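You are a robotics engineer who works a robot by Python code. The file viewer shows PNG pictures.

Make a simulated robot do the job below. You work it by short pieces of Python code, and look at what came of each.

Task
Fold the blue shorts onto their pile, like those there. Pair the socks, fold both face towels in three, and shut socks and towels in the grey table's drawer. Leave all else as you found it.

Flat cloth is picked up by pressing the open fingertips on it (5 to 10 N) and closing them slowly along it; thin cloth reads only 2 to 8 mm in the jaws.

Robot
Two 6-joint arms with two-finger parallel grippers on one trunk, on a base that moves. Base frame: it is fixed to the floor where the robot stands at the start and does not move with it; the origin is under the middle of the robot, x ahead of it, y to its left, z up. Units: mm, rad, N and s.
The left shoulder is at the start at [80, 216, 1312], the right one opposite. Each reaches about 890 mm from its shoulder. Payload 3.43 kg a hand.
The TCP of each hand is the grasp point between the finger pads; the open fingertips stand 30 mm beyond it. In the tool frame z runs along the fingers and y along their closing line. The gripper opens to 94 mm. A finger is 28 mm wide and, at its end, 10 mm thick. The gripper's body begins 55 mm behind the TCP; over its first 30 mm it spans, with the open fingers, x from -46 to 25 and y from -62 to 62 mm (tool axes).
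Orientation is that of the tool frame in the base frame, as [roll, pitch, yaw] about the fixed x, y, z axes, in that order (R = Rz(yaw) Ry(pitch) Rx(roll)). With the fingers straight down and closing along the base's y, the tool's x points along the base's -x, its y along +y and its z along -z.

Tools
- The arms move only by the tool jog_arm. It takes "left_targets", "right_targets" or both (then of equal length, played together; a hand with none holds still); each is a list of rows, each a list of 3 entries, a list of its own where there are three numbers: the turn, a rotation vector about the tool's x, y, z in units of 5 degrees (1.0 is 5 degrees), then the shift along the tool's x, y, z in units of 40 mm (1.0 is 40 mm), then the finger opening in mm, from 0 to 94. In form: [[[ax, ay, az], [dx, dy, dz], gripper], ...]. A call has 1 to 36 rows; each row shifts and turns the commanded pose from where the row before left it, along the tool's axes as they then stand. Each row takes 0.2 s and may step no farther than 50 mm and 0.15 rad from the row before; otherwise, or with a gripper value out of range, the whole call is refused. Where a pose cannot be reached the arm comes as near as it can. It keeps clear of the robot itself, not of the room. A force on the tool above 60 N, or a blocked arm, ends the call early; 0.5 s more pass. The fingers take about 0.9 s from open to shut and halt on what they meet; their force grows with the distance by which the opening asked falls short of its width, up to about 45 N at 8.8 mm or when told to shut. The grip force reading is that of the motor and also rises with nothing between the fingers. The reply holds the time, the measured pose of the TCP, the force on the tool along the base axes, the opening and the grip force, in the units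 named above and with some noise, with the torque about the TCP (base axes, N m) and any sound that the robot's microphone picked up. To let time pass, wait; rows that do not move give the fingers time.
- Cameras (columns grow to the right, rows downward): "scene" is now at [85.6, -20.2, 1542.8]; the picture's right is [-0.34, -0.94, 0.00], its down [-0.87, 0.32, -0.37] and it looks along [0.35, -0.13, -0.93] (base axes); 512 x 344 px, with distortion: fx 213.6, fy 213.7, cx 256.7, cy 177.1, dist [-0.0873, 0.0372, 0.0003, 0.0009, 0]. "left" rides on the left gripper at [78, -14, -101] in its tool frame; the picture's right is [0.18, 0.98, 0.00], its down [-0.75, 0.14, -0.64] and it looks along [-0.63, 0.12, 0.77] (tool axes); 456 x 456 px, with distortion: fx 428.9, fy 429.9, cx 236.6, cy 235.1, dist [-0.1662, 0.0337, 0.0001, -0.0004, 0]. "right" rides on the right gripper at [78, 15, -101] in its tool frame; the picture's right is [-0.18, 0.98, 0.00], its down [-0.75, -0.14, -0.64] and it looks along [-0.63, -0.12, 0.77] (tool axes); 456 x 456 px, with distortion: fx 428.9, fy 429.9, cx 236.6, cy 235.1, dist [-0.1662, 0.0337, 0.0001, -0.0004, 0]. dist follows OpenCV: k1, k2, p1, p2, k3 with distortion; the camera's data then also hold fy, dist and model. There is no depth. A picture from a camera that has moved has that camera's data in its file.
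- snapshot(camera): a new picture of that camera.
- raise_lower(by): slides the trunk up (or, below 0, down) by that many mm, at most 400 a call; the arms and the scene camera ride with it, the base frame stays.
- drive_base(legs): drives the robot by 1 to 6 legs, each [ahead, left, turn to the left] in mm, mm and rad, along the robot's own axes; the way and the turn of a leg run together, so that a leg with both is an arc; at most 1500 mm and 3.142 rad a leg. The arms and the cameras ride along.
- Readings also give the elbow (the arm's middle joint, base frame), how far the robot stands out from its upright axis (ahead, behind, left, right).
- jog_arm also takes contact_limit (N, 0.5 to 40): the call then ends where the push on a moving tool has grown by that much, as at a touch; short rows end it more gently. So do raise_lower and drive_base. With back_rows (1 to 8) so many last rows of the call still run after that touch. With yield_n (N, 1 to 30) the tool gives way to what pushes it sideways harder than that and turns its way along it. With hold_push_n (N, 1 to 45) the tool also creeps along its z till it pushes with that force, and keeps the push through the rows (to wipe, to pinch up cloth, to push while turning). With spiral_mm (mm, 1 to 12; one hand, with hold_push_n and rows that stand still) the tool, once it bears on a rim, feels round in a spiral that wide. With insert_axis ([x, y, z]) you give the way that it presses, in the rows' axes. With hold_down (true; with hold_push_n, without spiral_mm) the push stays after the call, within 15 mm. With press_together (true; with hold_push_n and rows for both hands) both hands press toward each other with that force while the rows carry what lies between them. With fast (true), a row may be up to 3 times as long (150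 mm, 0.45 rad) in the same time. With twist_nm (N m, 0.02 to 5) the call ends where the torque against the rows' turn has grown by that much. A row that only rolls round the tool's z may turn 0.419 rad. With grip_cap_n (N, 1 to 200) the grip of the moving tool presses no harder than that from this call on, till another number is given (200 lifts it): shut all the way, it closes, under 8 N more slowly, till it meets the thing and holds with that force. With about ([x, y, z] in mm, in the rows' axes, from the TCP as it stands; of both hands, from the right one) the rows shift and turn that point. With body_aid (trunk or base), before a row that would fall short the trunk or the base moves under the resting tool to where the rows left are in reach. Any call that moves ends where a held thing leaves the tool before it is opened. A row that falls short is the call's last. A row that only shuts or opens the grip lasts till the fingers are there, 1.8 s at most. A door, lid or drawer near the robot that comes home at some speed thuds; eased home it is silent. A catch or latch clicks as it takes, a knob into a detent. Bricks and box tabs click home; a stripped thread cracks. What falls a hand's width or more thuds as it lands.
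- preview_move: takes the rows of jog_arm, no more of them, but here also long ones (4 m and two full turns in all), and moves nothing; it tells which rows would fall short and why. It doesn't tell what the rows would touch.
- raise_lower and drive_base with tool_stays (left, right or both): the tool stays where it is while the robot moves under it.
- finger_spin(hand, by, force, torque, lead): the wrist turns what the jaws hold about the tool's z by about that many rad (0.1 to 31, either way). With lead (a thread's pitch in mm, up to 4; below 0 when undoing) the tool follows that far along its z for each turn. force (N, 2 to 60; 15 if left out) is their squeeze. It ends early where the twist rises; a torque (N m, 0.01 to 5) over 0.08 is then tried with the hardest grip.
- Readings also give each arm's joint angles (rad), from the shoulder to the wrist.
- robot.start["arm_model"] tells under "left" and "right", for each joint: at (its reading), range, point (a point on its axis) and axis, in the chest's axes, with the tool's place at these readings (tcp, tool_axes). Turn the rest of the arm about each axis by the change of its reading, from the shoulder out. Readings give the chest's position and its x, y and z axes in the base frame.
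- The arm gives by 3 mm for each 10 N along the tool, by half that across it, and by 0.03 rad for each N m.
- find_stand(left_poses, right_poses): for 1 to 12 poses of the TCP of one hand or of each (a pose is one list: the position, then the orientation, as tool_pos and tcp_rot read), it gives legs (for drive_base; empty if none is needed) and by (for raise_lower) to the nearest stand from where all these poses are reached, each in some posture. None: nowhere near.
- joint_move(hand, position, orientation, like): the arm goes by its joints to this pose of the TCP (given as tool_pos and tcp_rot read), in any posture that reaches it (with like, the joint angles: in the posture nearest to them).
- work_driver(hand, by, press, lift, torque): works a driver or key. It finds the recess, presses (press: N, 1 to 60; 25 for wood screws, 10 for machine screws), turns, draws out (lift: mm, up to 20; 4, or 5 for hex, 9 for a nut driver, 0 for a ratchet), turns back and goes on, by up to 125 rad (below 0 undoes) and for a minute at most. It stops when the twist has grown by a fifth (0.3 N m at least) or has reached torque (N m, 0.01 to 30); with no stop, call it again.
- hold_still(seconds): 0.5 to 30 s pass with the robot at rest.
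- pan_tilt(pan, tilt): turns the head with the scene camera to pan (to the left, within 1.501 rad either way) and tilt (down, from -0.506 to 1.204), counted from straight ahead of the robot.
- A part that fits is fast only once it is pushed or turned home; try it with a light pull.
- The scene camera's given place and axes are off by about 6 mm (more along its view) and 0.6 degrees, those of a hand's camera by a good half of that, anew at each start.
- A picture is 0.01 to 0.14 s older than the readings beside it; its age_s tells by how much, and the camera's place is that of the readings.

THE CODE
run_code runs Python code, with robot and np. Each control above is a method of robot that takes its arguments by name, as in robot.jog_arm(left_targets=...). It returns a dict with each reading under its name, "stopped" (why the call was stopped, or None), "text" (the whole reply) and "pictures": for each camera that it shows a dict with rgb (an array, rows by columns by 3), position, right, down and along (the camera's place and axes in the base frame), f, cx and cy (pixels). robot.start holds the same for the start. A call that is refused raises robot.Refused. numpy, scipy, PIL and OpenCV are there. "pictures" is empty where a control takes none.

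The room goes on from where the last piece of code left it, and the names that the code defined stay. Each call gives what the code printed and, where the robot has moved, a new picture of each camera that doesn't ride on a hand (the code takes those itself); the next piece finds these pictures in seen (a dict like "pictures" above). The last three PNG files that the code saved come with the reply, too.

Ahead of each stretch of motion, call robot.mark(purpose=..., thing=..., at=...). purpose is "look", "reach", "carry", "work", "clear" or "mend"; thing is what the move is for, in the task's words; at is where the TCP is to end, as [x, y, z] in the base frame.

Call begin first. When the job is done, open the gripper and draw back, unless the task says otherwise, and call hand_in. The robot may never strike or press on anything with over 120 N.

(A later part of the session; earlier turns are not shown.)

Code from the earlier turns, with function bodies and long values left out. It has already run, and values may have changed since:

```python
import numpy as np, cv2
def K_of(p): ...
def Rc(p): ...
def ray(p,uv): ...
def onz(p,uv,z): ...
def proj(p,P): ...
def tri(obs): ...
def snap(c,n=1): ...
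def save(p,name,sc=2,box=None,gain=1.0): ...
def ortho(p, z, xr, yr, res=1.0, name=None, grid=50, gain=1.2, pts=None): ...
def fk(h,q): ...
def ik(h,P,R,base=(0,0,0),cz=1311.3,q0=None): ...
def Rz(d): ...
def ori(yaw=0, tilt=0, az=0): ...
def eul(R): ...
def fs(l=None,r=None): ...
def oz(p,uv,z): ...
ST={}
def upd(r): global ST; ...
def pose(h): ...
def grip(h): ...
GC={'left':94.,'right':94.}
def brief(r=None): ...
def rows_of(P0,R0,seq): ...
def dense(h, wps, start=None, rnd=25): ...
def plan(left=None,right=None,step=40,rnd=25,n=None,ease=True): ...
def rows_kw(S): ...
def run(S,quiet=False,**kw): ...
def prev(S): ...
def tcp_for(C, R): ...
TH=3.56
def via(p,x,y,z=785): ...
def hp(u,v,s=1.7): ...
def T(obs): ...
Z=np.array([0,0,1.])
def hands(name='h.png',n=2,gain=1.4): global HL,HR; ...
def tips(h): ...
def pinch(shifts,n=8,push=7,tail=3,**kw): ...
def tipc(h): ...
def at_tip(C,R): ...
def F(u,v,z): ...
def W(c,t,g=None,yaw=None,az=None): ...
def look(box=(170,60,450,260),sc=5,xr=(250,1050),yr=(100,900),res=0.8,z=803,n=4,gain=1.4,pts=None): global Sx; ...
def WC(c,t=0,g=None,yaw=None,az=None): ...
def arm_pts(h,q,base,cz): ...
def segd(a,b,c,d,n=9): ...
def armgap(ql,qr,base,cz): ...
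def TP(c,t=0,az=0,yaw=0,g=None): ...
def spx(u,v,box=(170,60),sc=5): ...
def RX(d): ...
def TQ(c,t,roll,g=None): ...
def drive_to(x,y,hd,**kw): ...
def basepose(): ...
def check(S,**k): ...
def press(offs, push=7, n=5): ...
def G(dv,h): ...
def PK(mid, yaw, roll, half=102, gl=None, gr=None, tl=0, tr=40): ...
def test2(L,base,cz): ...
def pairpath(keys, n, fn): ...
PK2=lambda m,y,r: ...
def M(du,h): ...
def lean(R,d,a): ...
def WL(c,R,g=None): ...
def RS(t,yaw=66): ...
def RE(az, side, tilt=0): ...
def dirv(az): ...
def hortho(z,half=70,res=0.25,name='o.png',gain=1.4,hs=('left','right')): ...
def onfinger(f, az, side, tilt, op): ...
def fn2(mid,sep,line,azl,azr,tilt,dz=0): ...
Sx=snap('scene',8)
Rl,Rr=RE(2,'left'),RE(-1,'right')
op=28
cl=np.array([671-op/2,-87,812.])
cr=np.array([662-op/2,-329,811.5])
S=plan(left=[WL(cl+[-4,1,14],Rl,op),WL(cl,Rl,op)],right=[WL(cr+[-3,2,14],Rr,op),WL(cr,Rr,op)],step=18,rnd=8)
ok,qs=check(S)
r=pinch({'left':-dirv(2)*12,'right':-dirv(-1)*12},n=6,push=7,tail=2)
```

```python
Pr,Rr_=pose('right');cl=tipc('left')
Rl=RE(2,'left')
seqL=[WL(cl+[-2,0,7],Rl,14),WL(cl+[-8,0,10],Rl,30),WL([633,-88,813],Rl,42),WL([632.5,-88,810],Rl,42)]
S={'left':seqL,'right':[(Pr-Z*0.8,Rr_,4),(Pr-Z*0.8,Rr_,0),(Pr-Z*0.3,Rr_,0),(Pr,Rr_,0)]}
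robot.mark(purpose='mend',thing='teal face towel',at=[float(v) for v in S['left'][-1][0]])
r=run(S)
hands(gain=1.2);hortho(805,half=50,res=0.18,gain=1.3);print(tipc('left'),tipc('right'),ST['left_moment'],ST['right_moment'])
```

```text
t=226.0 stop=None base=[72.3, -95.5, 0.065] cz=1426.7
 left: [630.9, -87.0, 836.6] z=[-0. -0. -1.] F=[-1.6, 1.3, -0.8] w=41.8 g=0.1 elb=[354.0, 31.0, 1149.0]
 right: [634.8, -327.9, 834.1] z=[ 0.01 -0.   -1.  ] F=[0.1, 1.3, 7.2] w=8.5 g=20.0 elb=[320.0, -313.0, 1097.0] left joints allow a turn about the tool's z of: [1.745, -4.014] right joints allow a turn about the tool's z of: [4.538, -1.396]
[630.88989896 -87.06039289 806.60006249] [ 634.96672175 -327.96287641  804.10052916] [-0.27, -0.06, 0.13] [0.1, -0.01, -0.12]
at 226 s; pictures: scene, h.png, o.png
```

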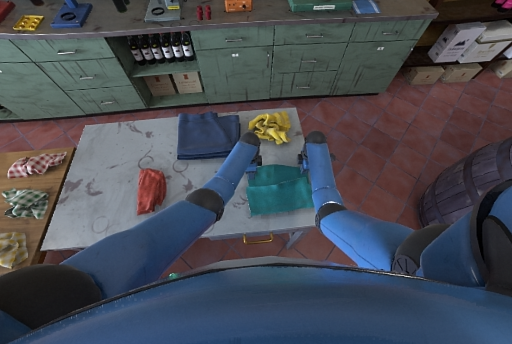

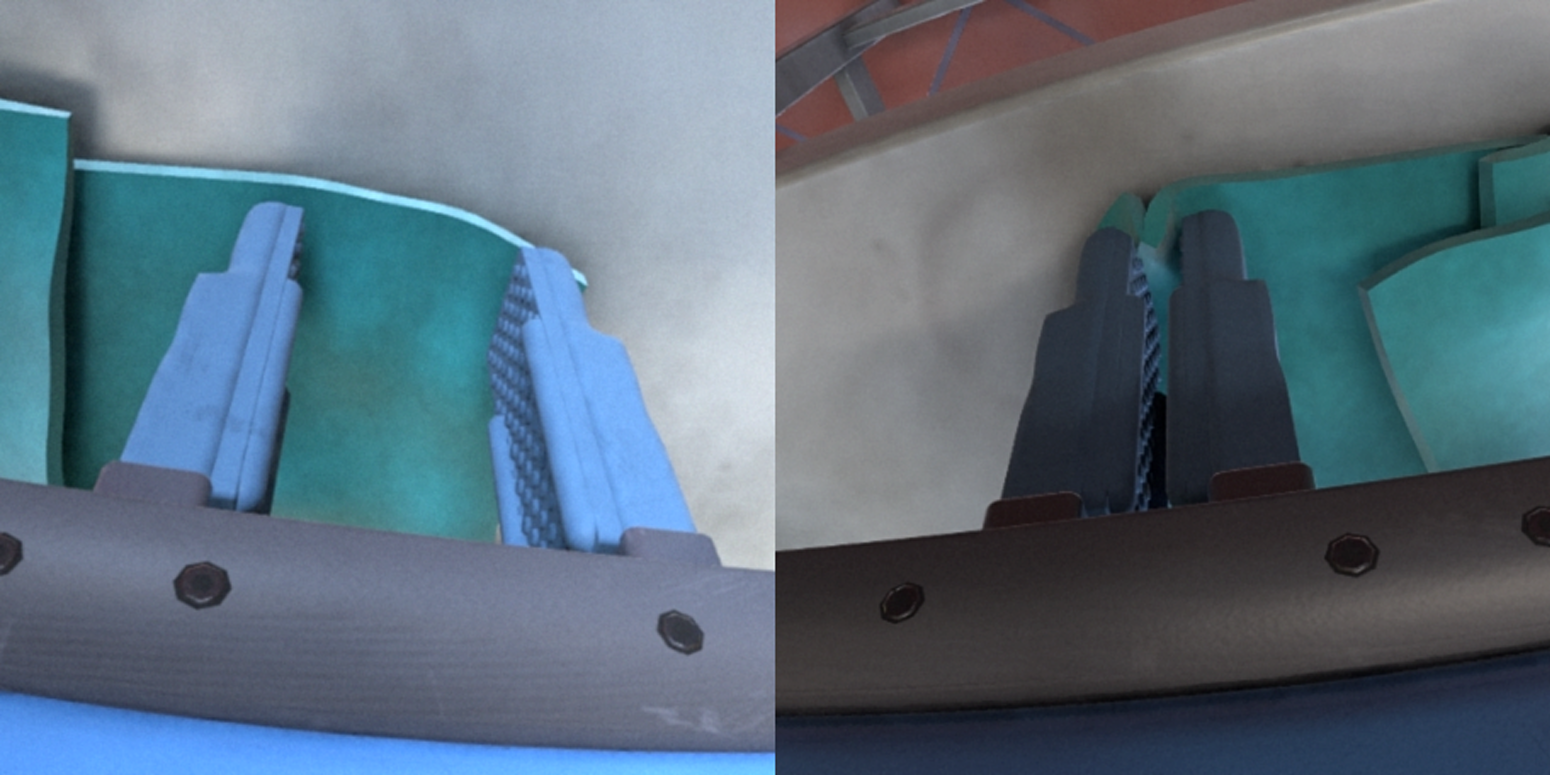

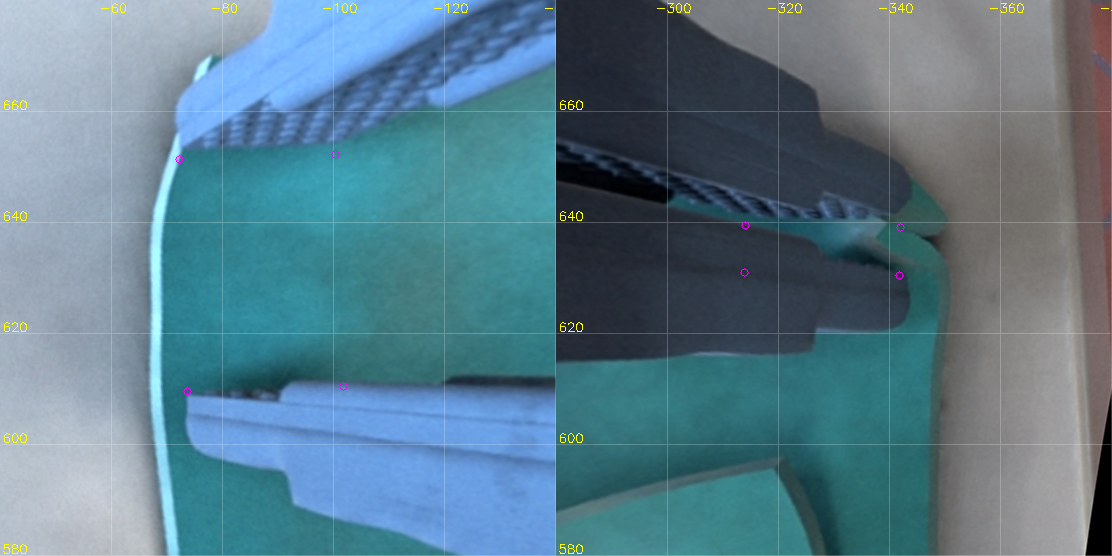

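```python
P,R=pose('left')
S={'left':[(P+[4,-2,4],R,38),(P+[12,-6,4],R,38),(P+[13.5,-6,1],R,38)]}
robot.mark(purpose='reach',thing='teal face towel',at=[float(v) for v in S['left'][-1][0]])
r=run(S,quiet=True);print(tipc('left'),grip('left'))
hands(gain=1.2);hortho(805,half=50,res=0.18,gain=1.3)
```

```text
[644.3044561  -94.06692256 807.30071194] 37.8
at 228 s; pictures: scene, h.png, o.png
```

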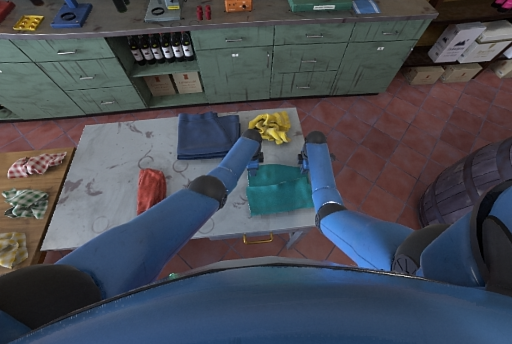

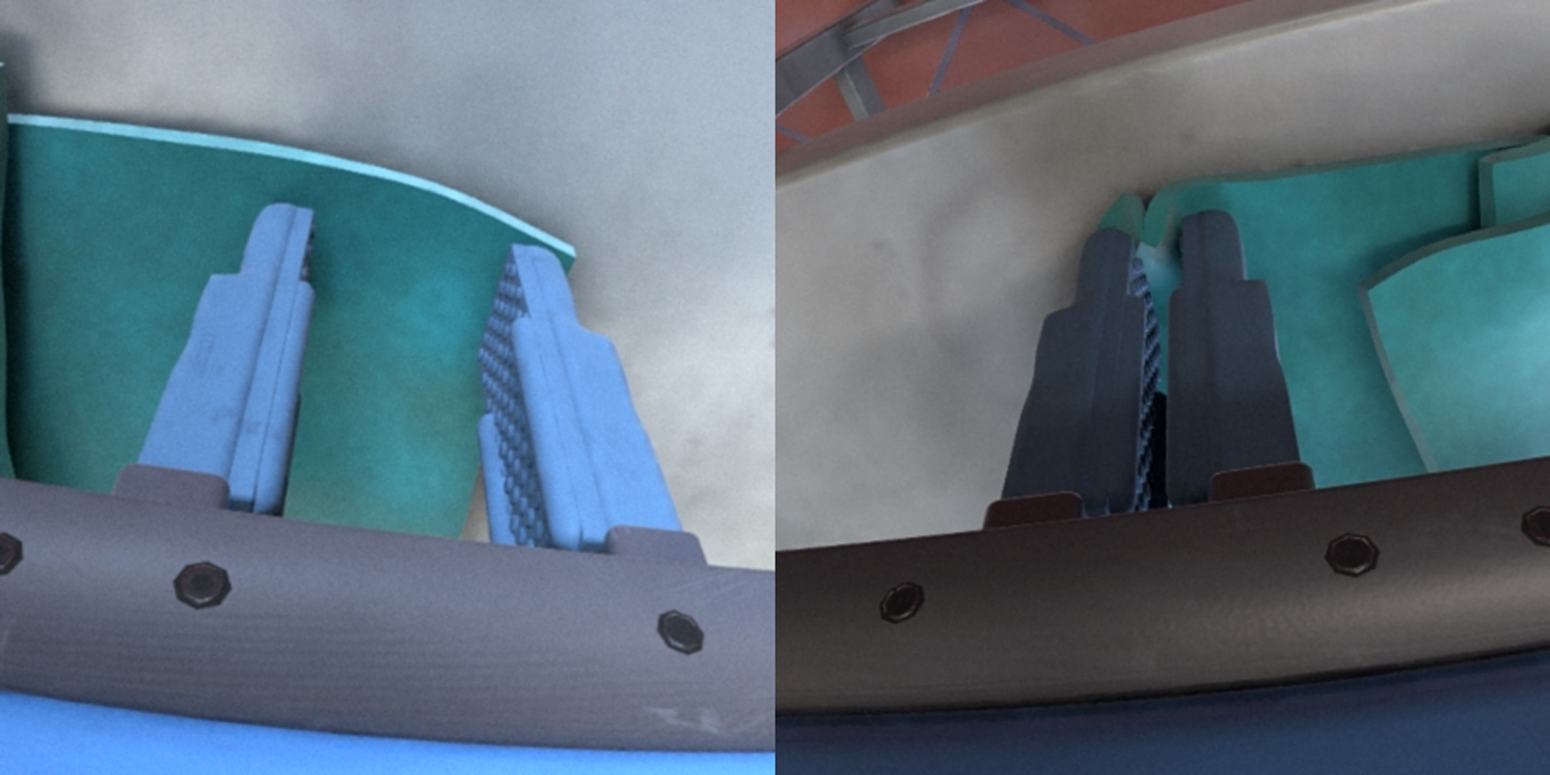

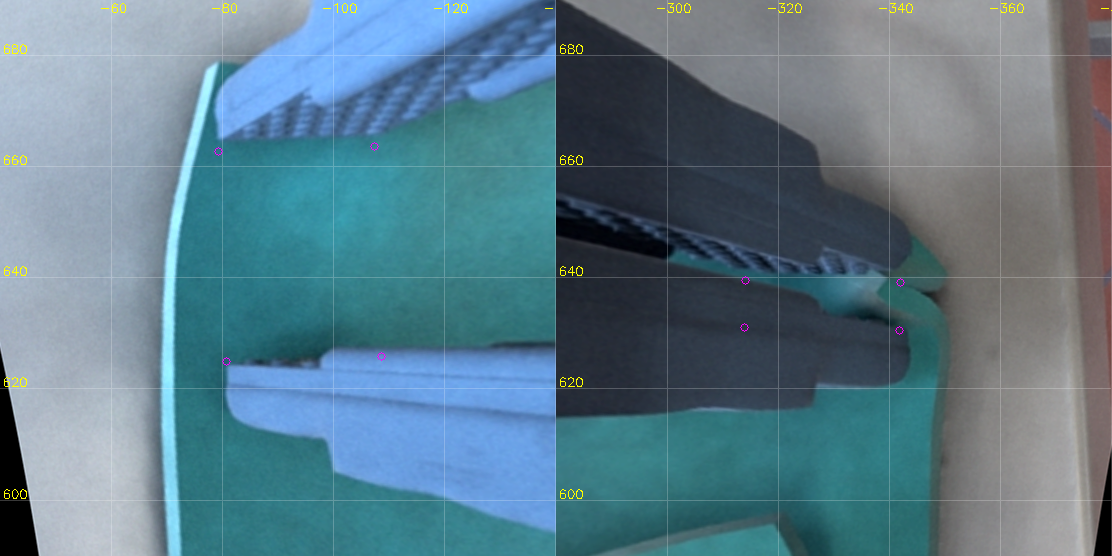

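```python
def pinch2(shifts,push=7,pre=3,stepg=6.0,tail=3,**kw):
    # press (pre rows), then close in even steps; the last step is a big one so that it is not left out
    S={};gs={}
    for h in shifts:
        g0=GC[h];m=max(1,int(round((g0-10)/stepg)))
        gs[h]=list(np.linspace(g0,10,m+1)[1:])+[0] if g0>12 else [12,12,0]
    n=max(len(v) for v in gs.values())
    for h,sh in shifts.items():
        P,R=pose(h);g0=GC[h];seq=[g0]*(pre+n-len(gs[h]))+gs[h]+[0]*tail
        S[h]=[(P-Z*(1.5 if pre and g0>12 else 0)+np.array(sh,float)*(min(1,(g0-g)/max(g0-4,1)) if g0>12 else 0),R,g) for g in seq]
    return run(S,hold_push_n=push,**kw)
r=pinch2({'left':-dirv(2)*15,'right':(0,0,0)},push=7.5,pre=4)
hands(gain=1.2)
```

```text
t=231.2 stop=None base=[72.3, -95.6, 0.065] cz=1426.8
 left: [630.7, -95.2, 834.0] z=[ 0. -0. -1.] F=[1.1, 2.8, 8.6] w=4.5 g=44.8 elb=[360.0, 26.0, 1155.0]
 right: [634.4, -328.0, 834.1] z=[ 0. -0. -1.] F=[-2.0, 1.2, 6.7] w=3.4 g=44.9 elb=[321.0, -313.0, 1098.0] left joints allow a turn about the tool's z of: [1.745, -4.014] right joints allow a turn about the tool's z of: [4.538, -1.396]
at 231 s; pictures: scene, h.png
```

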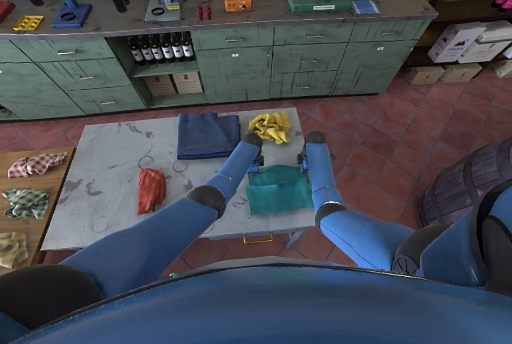

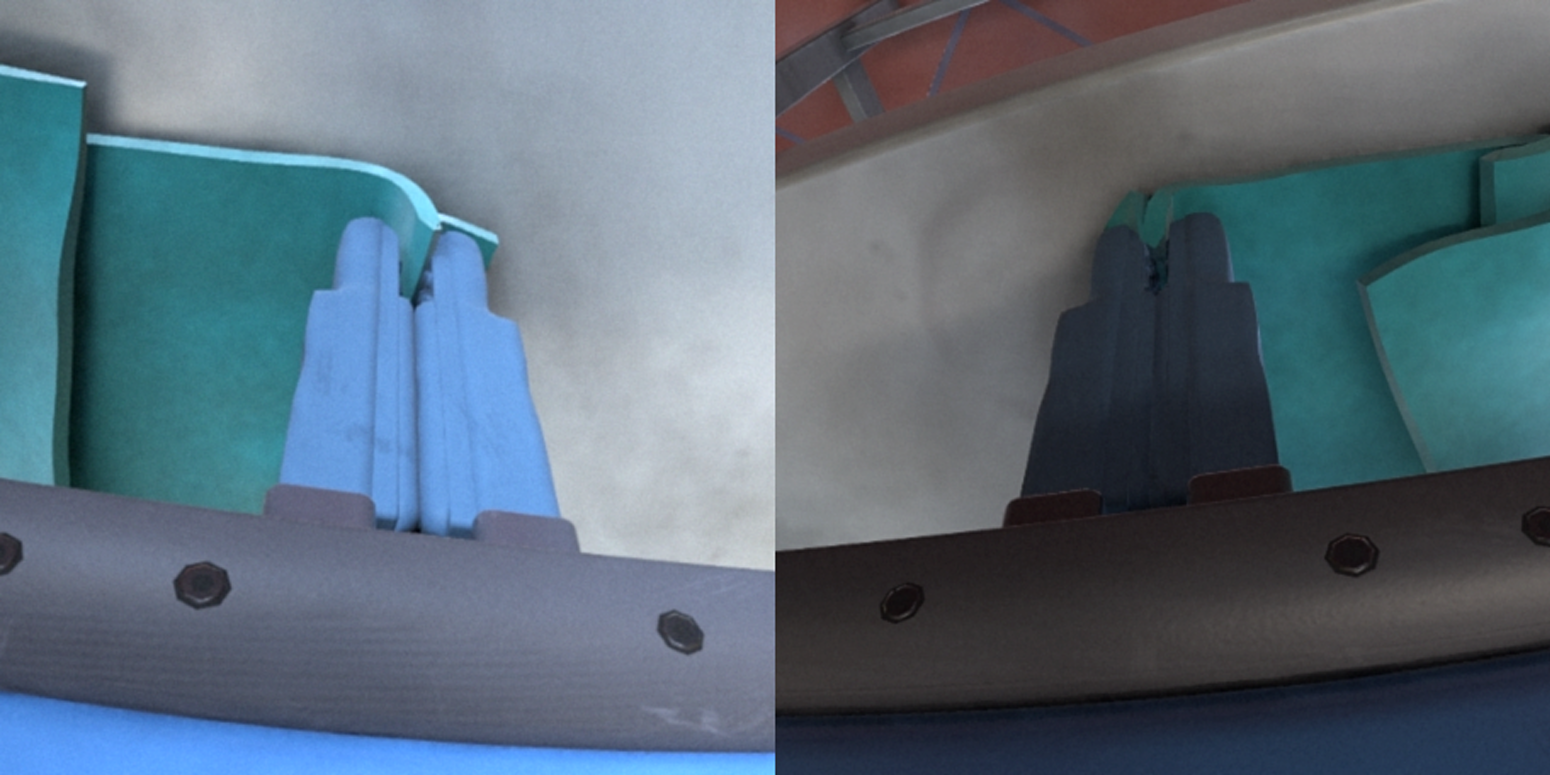

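```python
cl,cr=tipc('left'),tipc('right');mid0=(cl+cr)/2;dd=cl-cr
sep0=np.hypot(*dd[:2]);line0=np.degrees(np.arctan2(dd[1],dd[0]))-90;print(mid0,sep0,line0)
keys=[(mid0,sep0,line0,2,-1,0,0),
      (mid0+[-12,2,60],sep0+1,line0+1,2.5,1,6,0),
      (np.array([610,-203,1000.]),236,TH,TH,TH,25,-5),
      (np.array([645,-197,1130.]),237,TH,TH,TH,43,-8),
      (np.array([690,-192,1190.]),238,TH,TH,TH,50,-8)]
S=pairpath(keys,16,fn2)
ok,qs=check(S);print(ok,armgap(qs['left'],qs['right'],basepose(),1427));prev(S)
if ok:
    robot.mark(purpose='mend',thing='teal face towel',at=[float(v) for v in S['left'][-1][0]])
    r=run(S)
    look((190,70,390,240),5,(330,1050),(-420,200),1.0,805,3,1.2)
    hands(gain=1.2)
```

```text
[ 632.57992531 -211.6902066   804.05017027] 232.89126578080337 0.9179580747021419
left n 16 maxerr 0.0 @ 6 low elbow [ 247.   57. 1087.] maxdq 0.23 qend [-0.58  0.45  0.    2.   -0.43 -1.66 -1.21]
right n 16 maxerr 0.0 @ 11 low elbow [ 234. -310. 1070.] maxdq 0.16 qend [ 0.11  0.33  0.    2.24  0.08 -1.71 -1.63]
True 237.80522520341535
every row is in reach
t=234.9 stop=None base=[72.3, -95.6, 0.065] cz=1426.7
 left: [659.9, -76.4, 1201.8] z=[ 0.76  0.05 -0.65] F=[-0.1, 1.6, 0.3] w=4.5 g=44.5 elb=[302.0, 30.0, 1116.0]
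 right: [672.6, -313.5, 1210.7] z=[ 0.77  0.05 -0.64] F=[-0.5, 1.9, 0.9] w=3.0 g=45.3 elb=[314.0, -314.0, 1094.0] left joints allow a turn about the tool's z of: [1.745, -4.189] right joints allow a turn about the tool's z of: [4.538, -1.222]
at 236 s; pictures: scene, s.png, o.png, h.png
```

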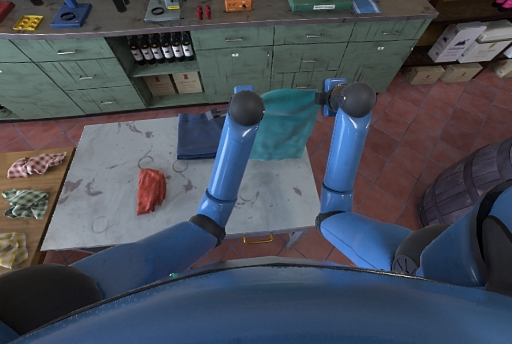

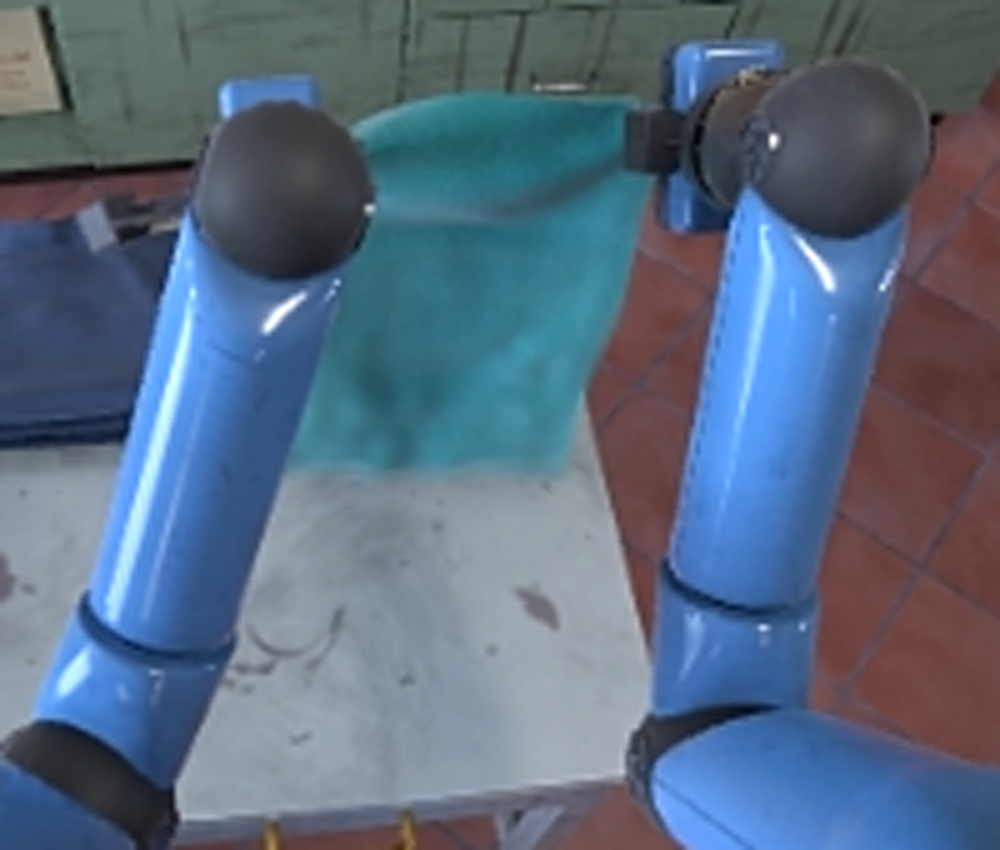

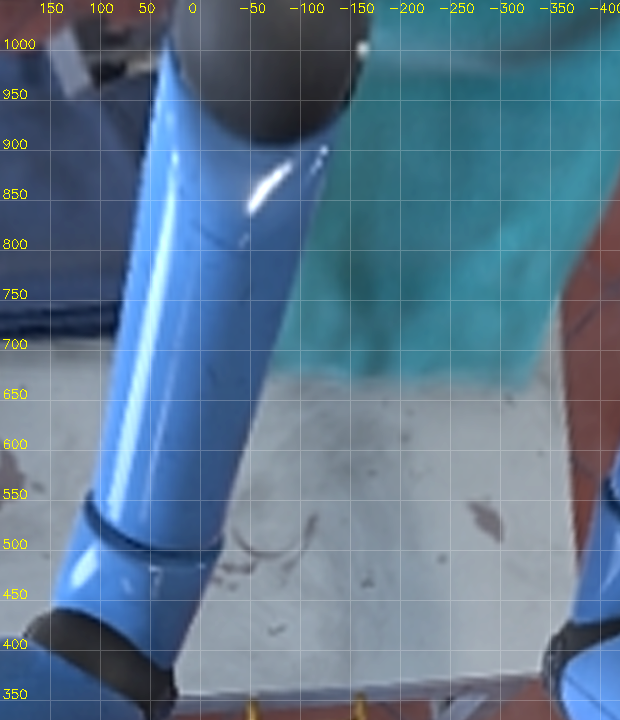

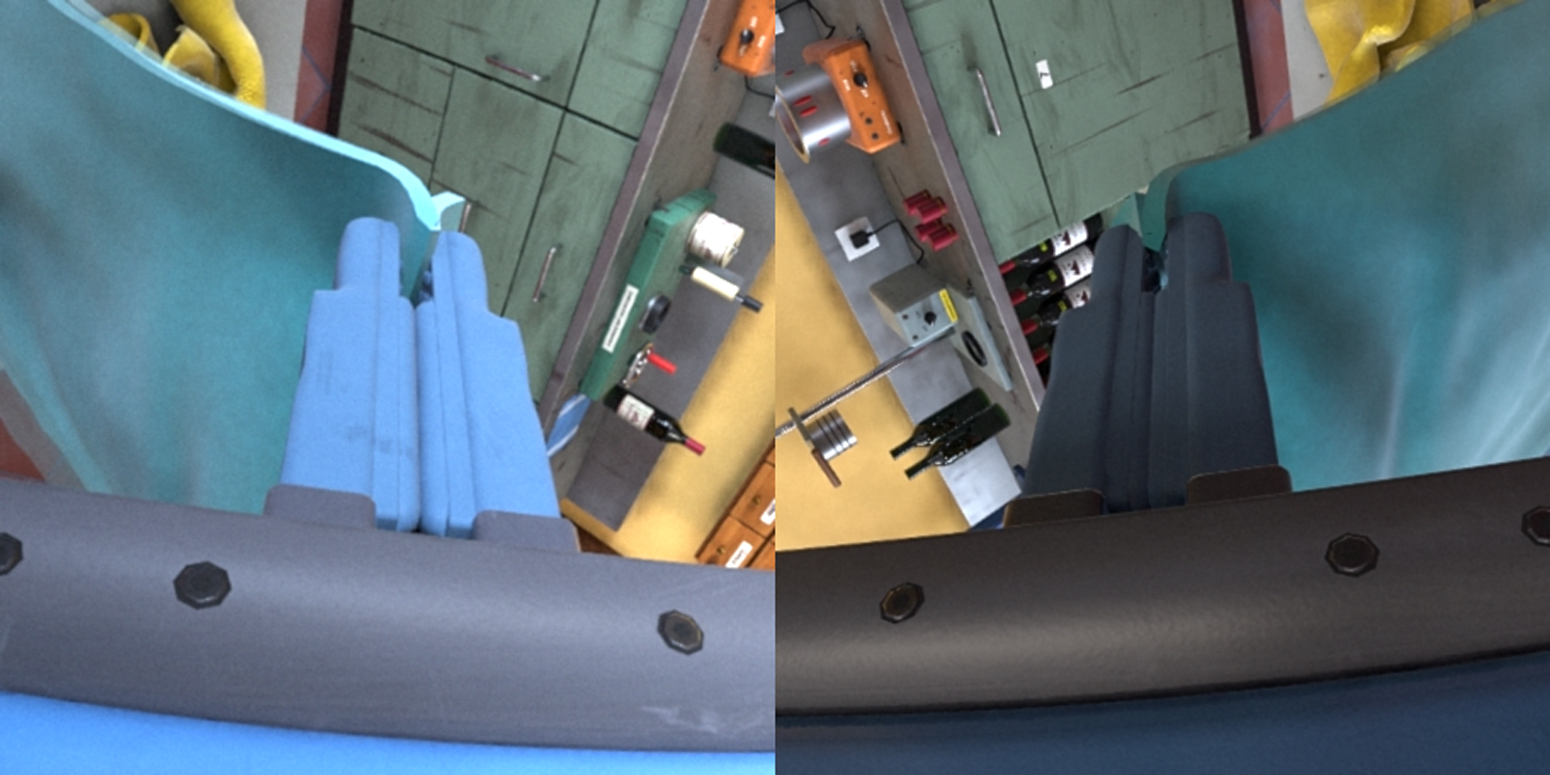

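```python
look((190,70,390,240),5,(330,1050),(-420,200),1.0,805,3,1.2)
hands(gain=1.2)
```

```text
at 240 s; pictures: s.png, o.png, h.png
```

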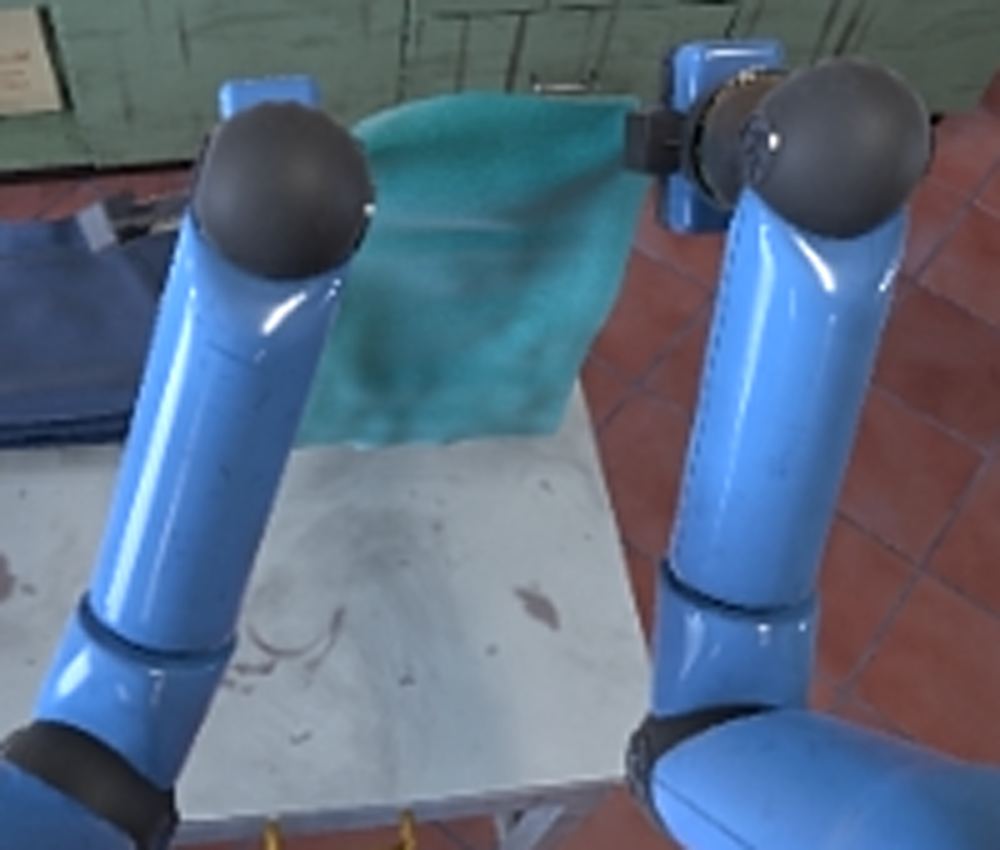

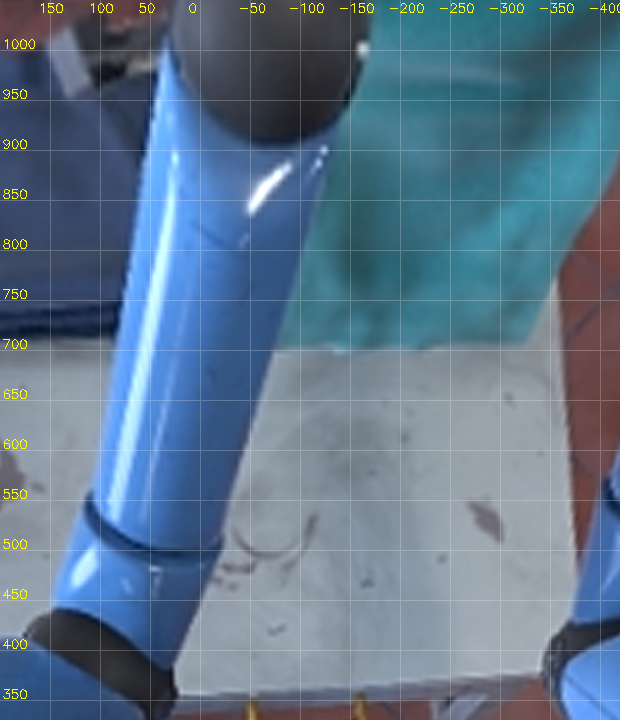

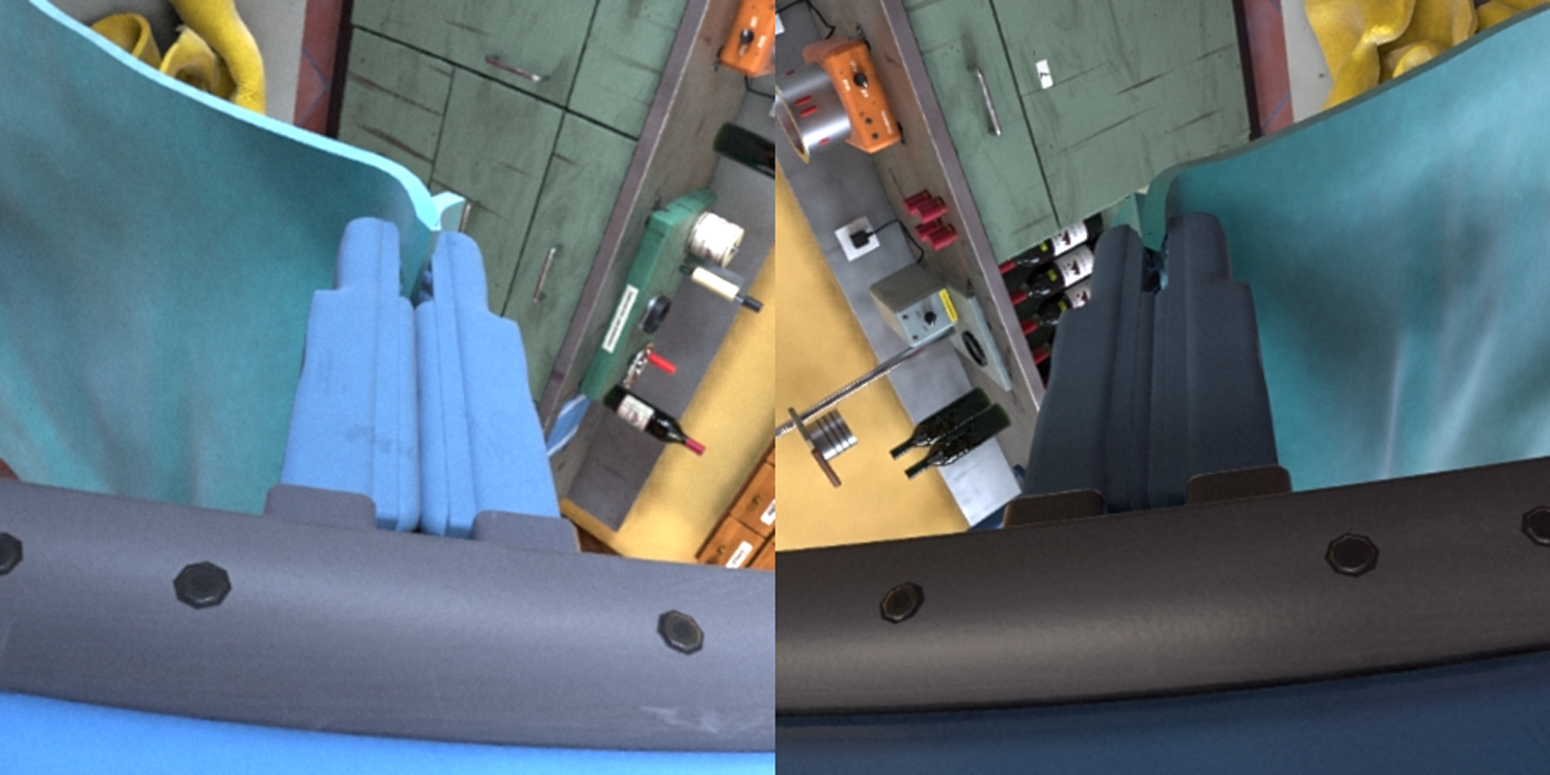

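```python
cl,cr=tipc('left'),tipc('right');mid0=(cl+cr)/2
keys=[(mid0,238,TH,TH,TH,50,-8),
      (np.array([676,-192,1160.]),241,TH,TH,TH,48,-8),
      (np.array([600,-196,1075.]),242,TH-.5,TH,TH,41,-6),
      (np.array([480,-203,950.]),242,TH-1.2,TH,TH,27,-3),
      (np.array([385,-209,855.]),242,TH-2,TH,TH,14,0),
      (np.array([335,-212,826.]),242,TH-2.2,TH,TH,6,0)]
S=pairpath(keys,22,fn2)
ok,qs=check(S);print(ok,armgap(qs['left'],qs['right'],basepose(),1427));prev(S)
if ok:
    robot.mark(purpose='work',thing='teal face towel',at=[float(v) for v in S['left'][-1][0]])
    r=run(S)
    look((190,90,370,240),5,(300,820),(-420,100),0.7,805,4,1.3)
    hands(gain=1.2)
```

```text
left n 22 maxerr 0.0 @ 21 low elbow [ 139.  123. 1063.] maxdq 0.05 qend [-0.97 -0.22  0.    1.89 -0.09 -1.61 -0.61]
right n 22 maxerr 0.0 @ 5 low elbow [ 164. -306. 1063.] maxdq 0.06 qend [ 0.25 -0.57  0.    2.13  0.03 -1.45 -1.82]
True 236.91762063989066
every row is in reach
t=245.4 stop=None base=[72.3, -95.6, 0.065] cz=1426.7
 left: [329.2, -90.8, 855.8] z=[ 0.11  0.01 -0.99] F=[-1.3, -0.2, 1.8] w=4.3 g=45.1 elb=[110.0, 160.0, 1065.0]
 right: [334.6, -333.0, 855.7] z=[ 0.1   0.01 -0.99] F=[-0.4, 2.4, -0.2] w=3.0 g=44.8 elb=[2.0, -274.0, 1103.0] left joints allow a turn about the tool's z of: [2.269, -3.491] right joints allow a turn about the tool's z of: [4.712, -1.047]
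at 245 s; pictures: scene, s.png, o.png, h.png
```

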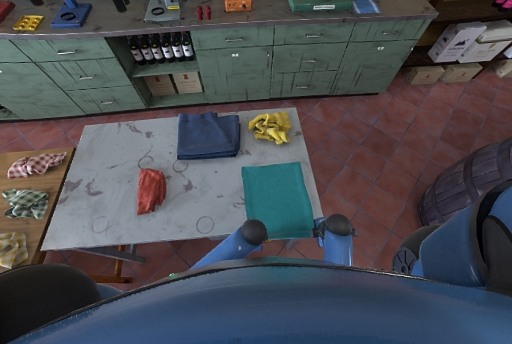

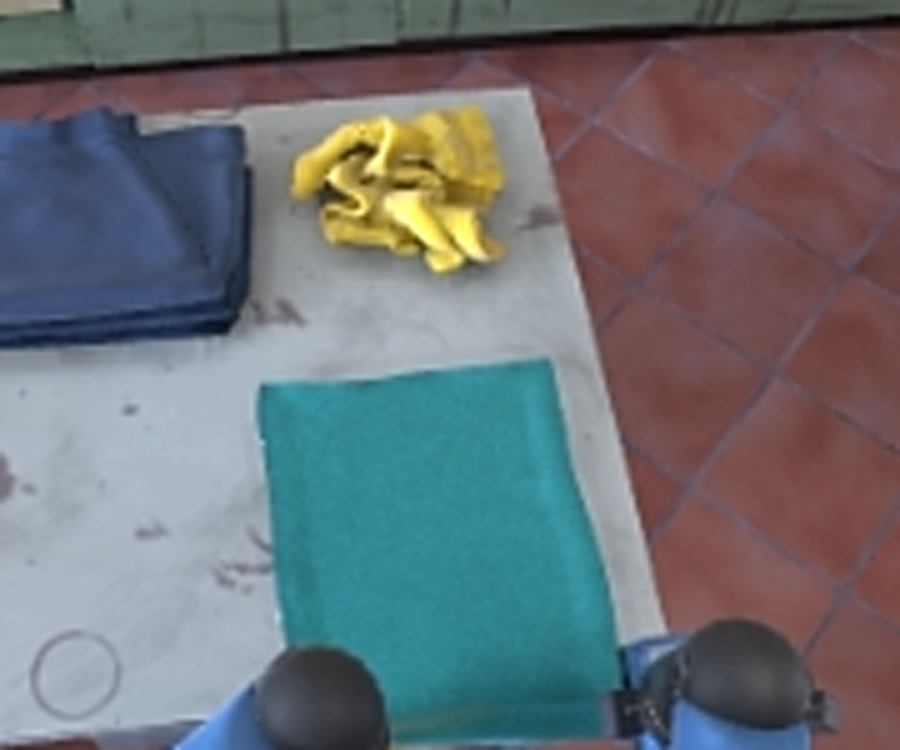

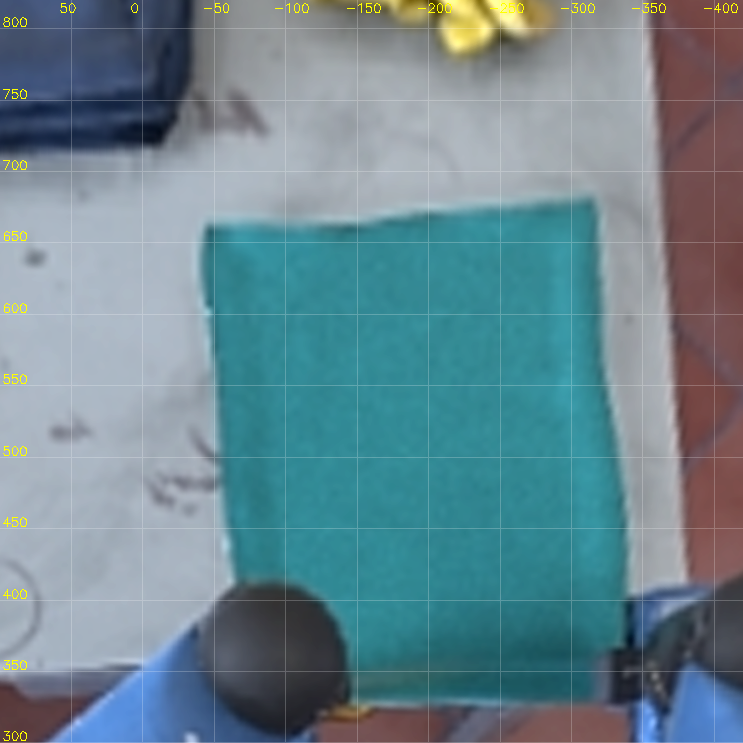

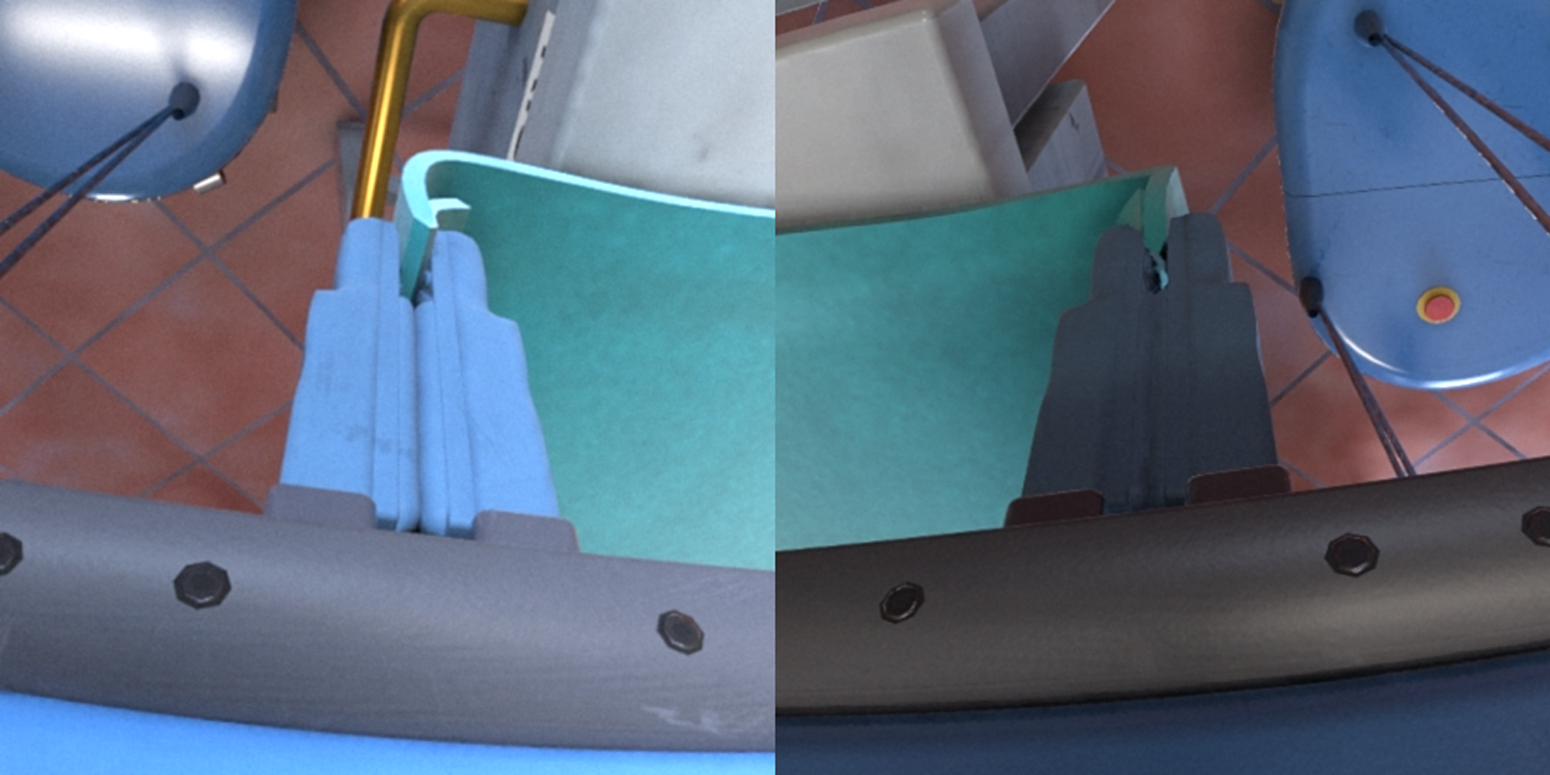

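```python
cl,cr=tipc('left'),tipc('right');mid0=(cl+cr)/2
keys=[(mid0,242,TH-2.2,TH,TH,6,0),
      (np.array([372,-207,857.]),242,3,4,4,5,0),
      (np.array([414,-202,884.]),242,5,5,5,2,-10),
      (np.array([458,-198,850.]),242,6.8,5,5,-2,-5),
      (np.array([496,-194.5,819.]),242,8,5,5,-4,0)]
S=pairpath(keys,12,fn2)
ok,qs=check(S);print(ok,armgap(qs['left'],qs['right'],basepose(),1427))
if ok:
    robot.mark(purpose='work',thing='teal face towel',at=[float(v) for v in S['left'][-1][0]])
    r=run(S)
    look((190,90,370,240),5,(350,750),(-420,20),0.55,807,4,1.3)
    hands(gain=1.2)
```

```text
left n 12 maxerr 0.0 @ 0 low elbow [ 139.  123. 1063.] maxdq 0.09 qend [-0.57  0.15  0.    1.48  0.04 -1.68 -0.98]
right n 12 maxerr 0.0 @ 7 low elbow [ 163. -306. 1063.] maxdq 0.1 qend [ 0.08  0.02  0.    1.63 -0.01 -1.72 -1.68]
True 239.01165191765614
t=248.3 stop=None base=[72.3, -95.5, 0.065] cz=1426.7
 left: [481.9, -74.5, 848.4] z=[-0.07 -0.01 -1.  ] F=[0.4, -0.9, 0.6] w=4.5 g=44.9 elb=[216.9, 81.0, 1074.0]
 right: [515.0, -314.5, 848.6] z=[-0.07 -0.01 -1.  ] F=[-1.2, 2.1, 0.0] w=3.0 g=45.2 elb=[210.0, -307.0, 1065.0] left joints allow a turn about the tool's z of: [1.92, -3.84] right joints allow a turn about the tool's z of: [4.538, -1.222]
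at 248 s; pictures: scene, s.png, o.png, h.png
```

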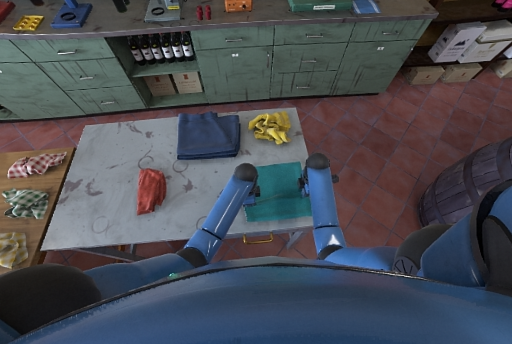

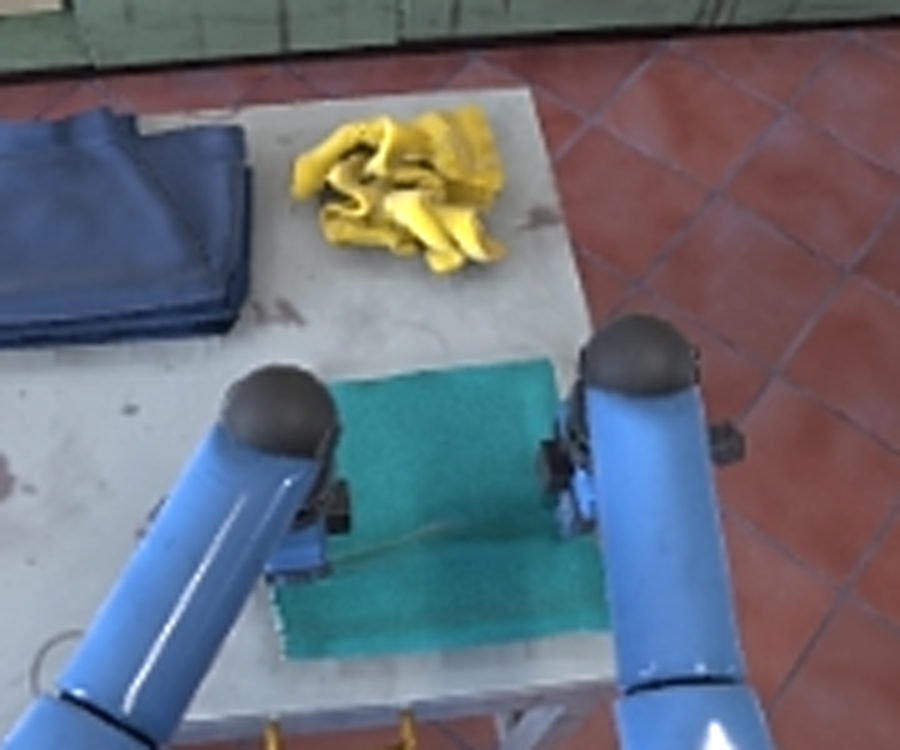

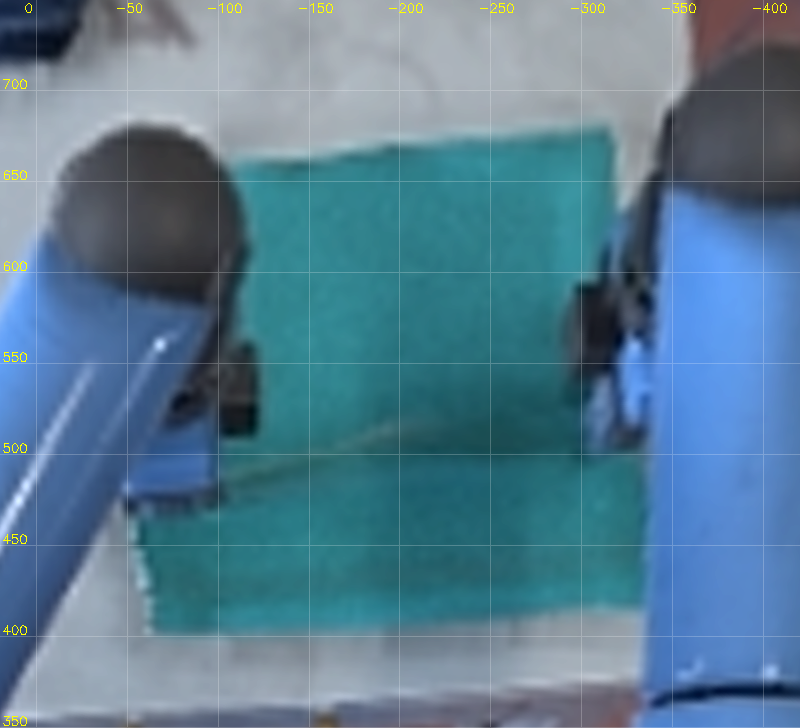

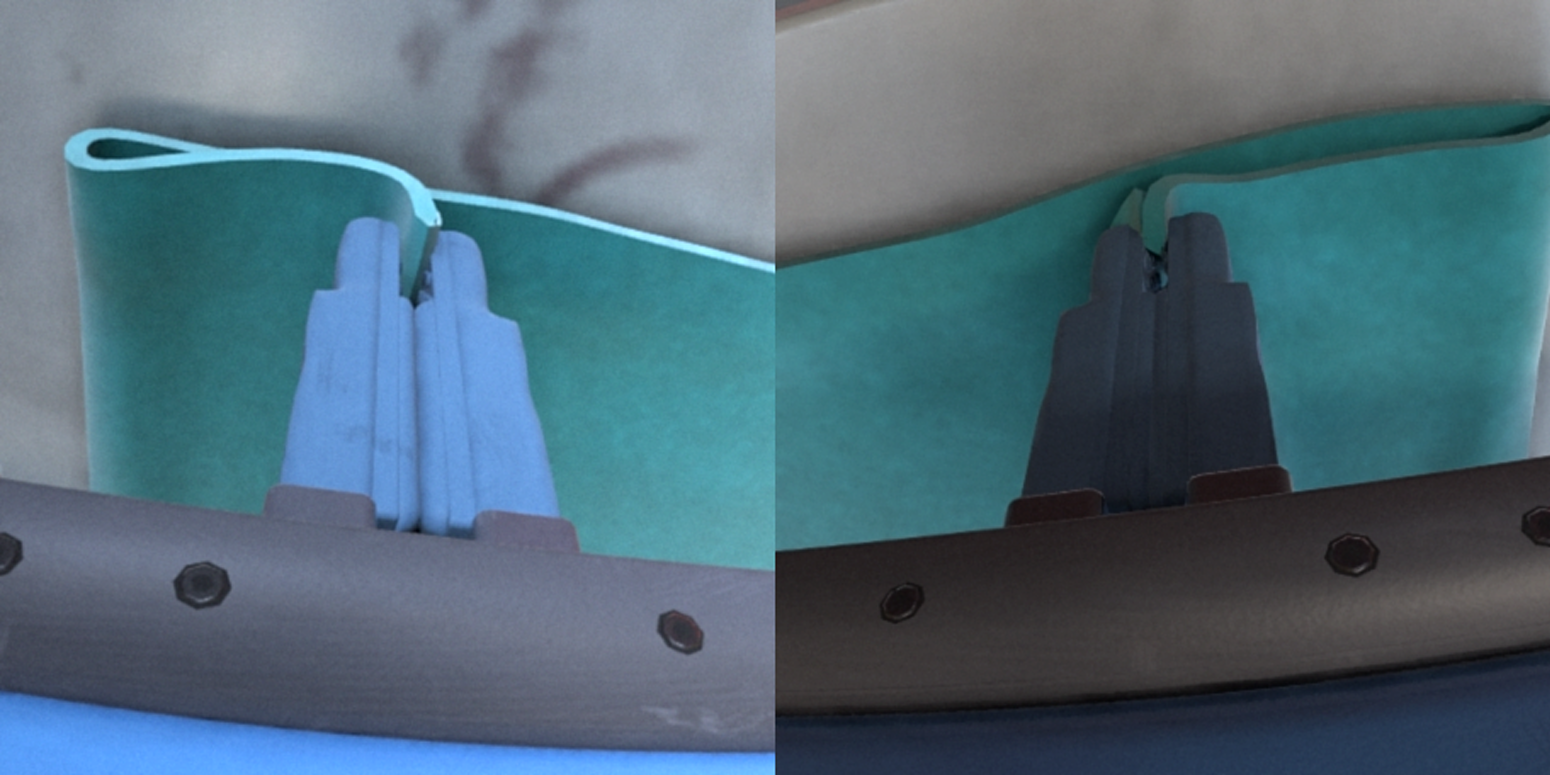

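```python
HL=snap('left',4);HR=snap('right',4)
a=cv2.resize(HL['rgb'][70:220,170:330],None,fx=5,fy=5,interpolation=cv2.INTER_CUBIC)
b=cv2.resize(np.clip(HR['rgb'][70:220,150:310]*1.8,0,255).astype(np.uint8),None,fx=5,fy=5,interpolation=cv2.INTER_CUBIC)
cv2.imwrite('h.png',np.hstack([a.astype(np.uint8),b])[:,:,::-1])
Sx=snap('scene',10);save(Sx,'s.png',12,(238,175,318,228),gain=1.7)
```

```text
at 248 s; pictures: h.png, s.png
```

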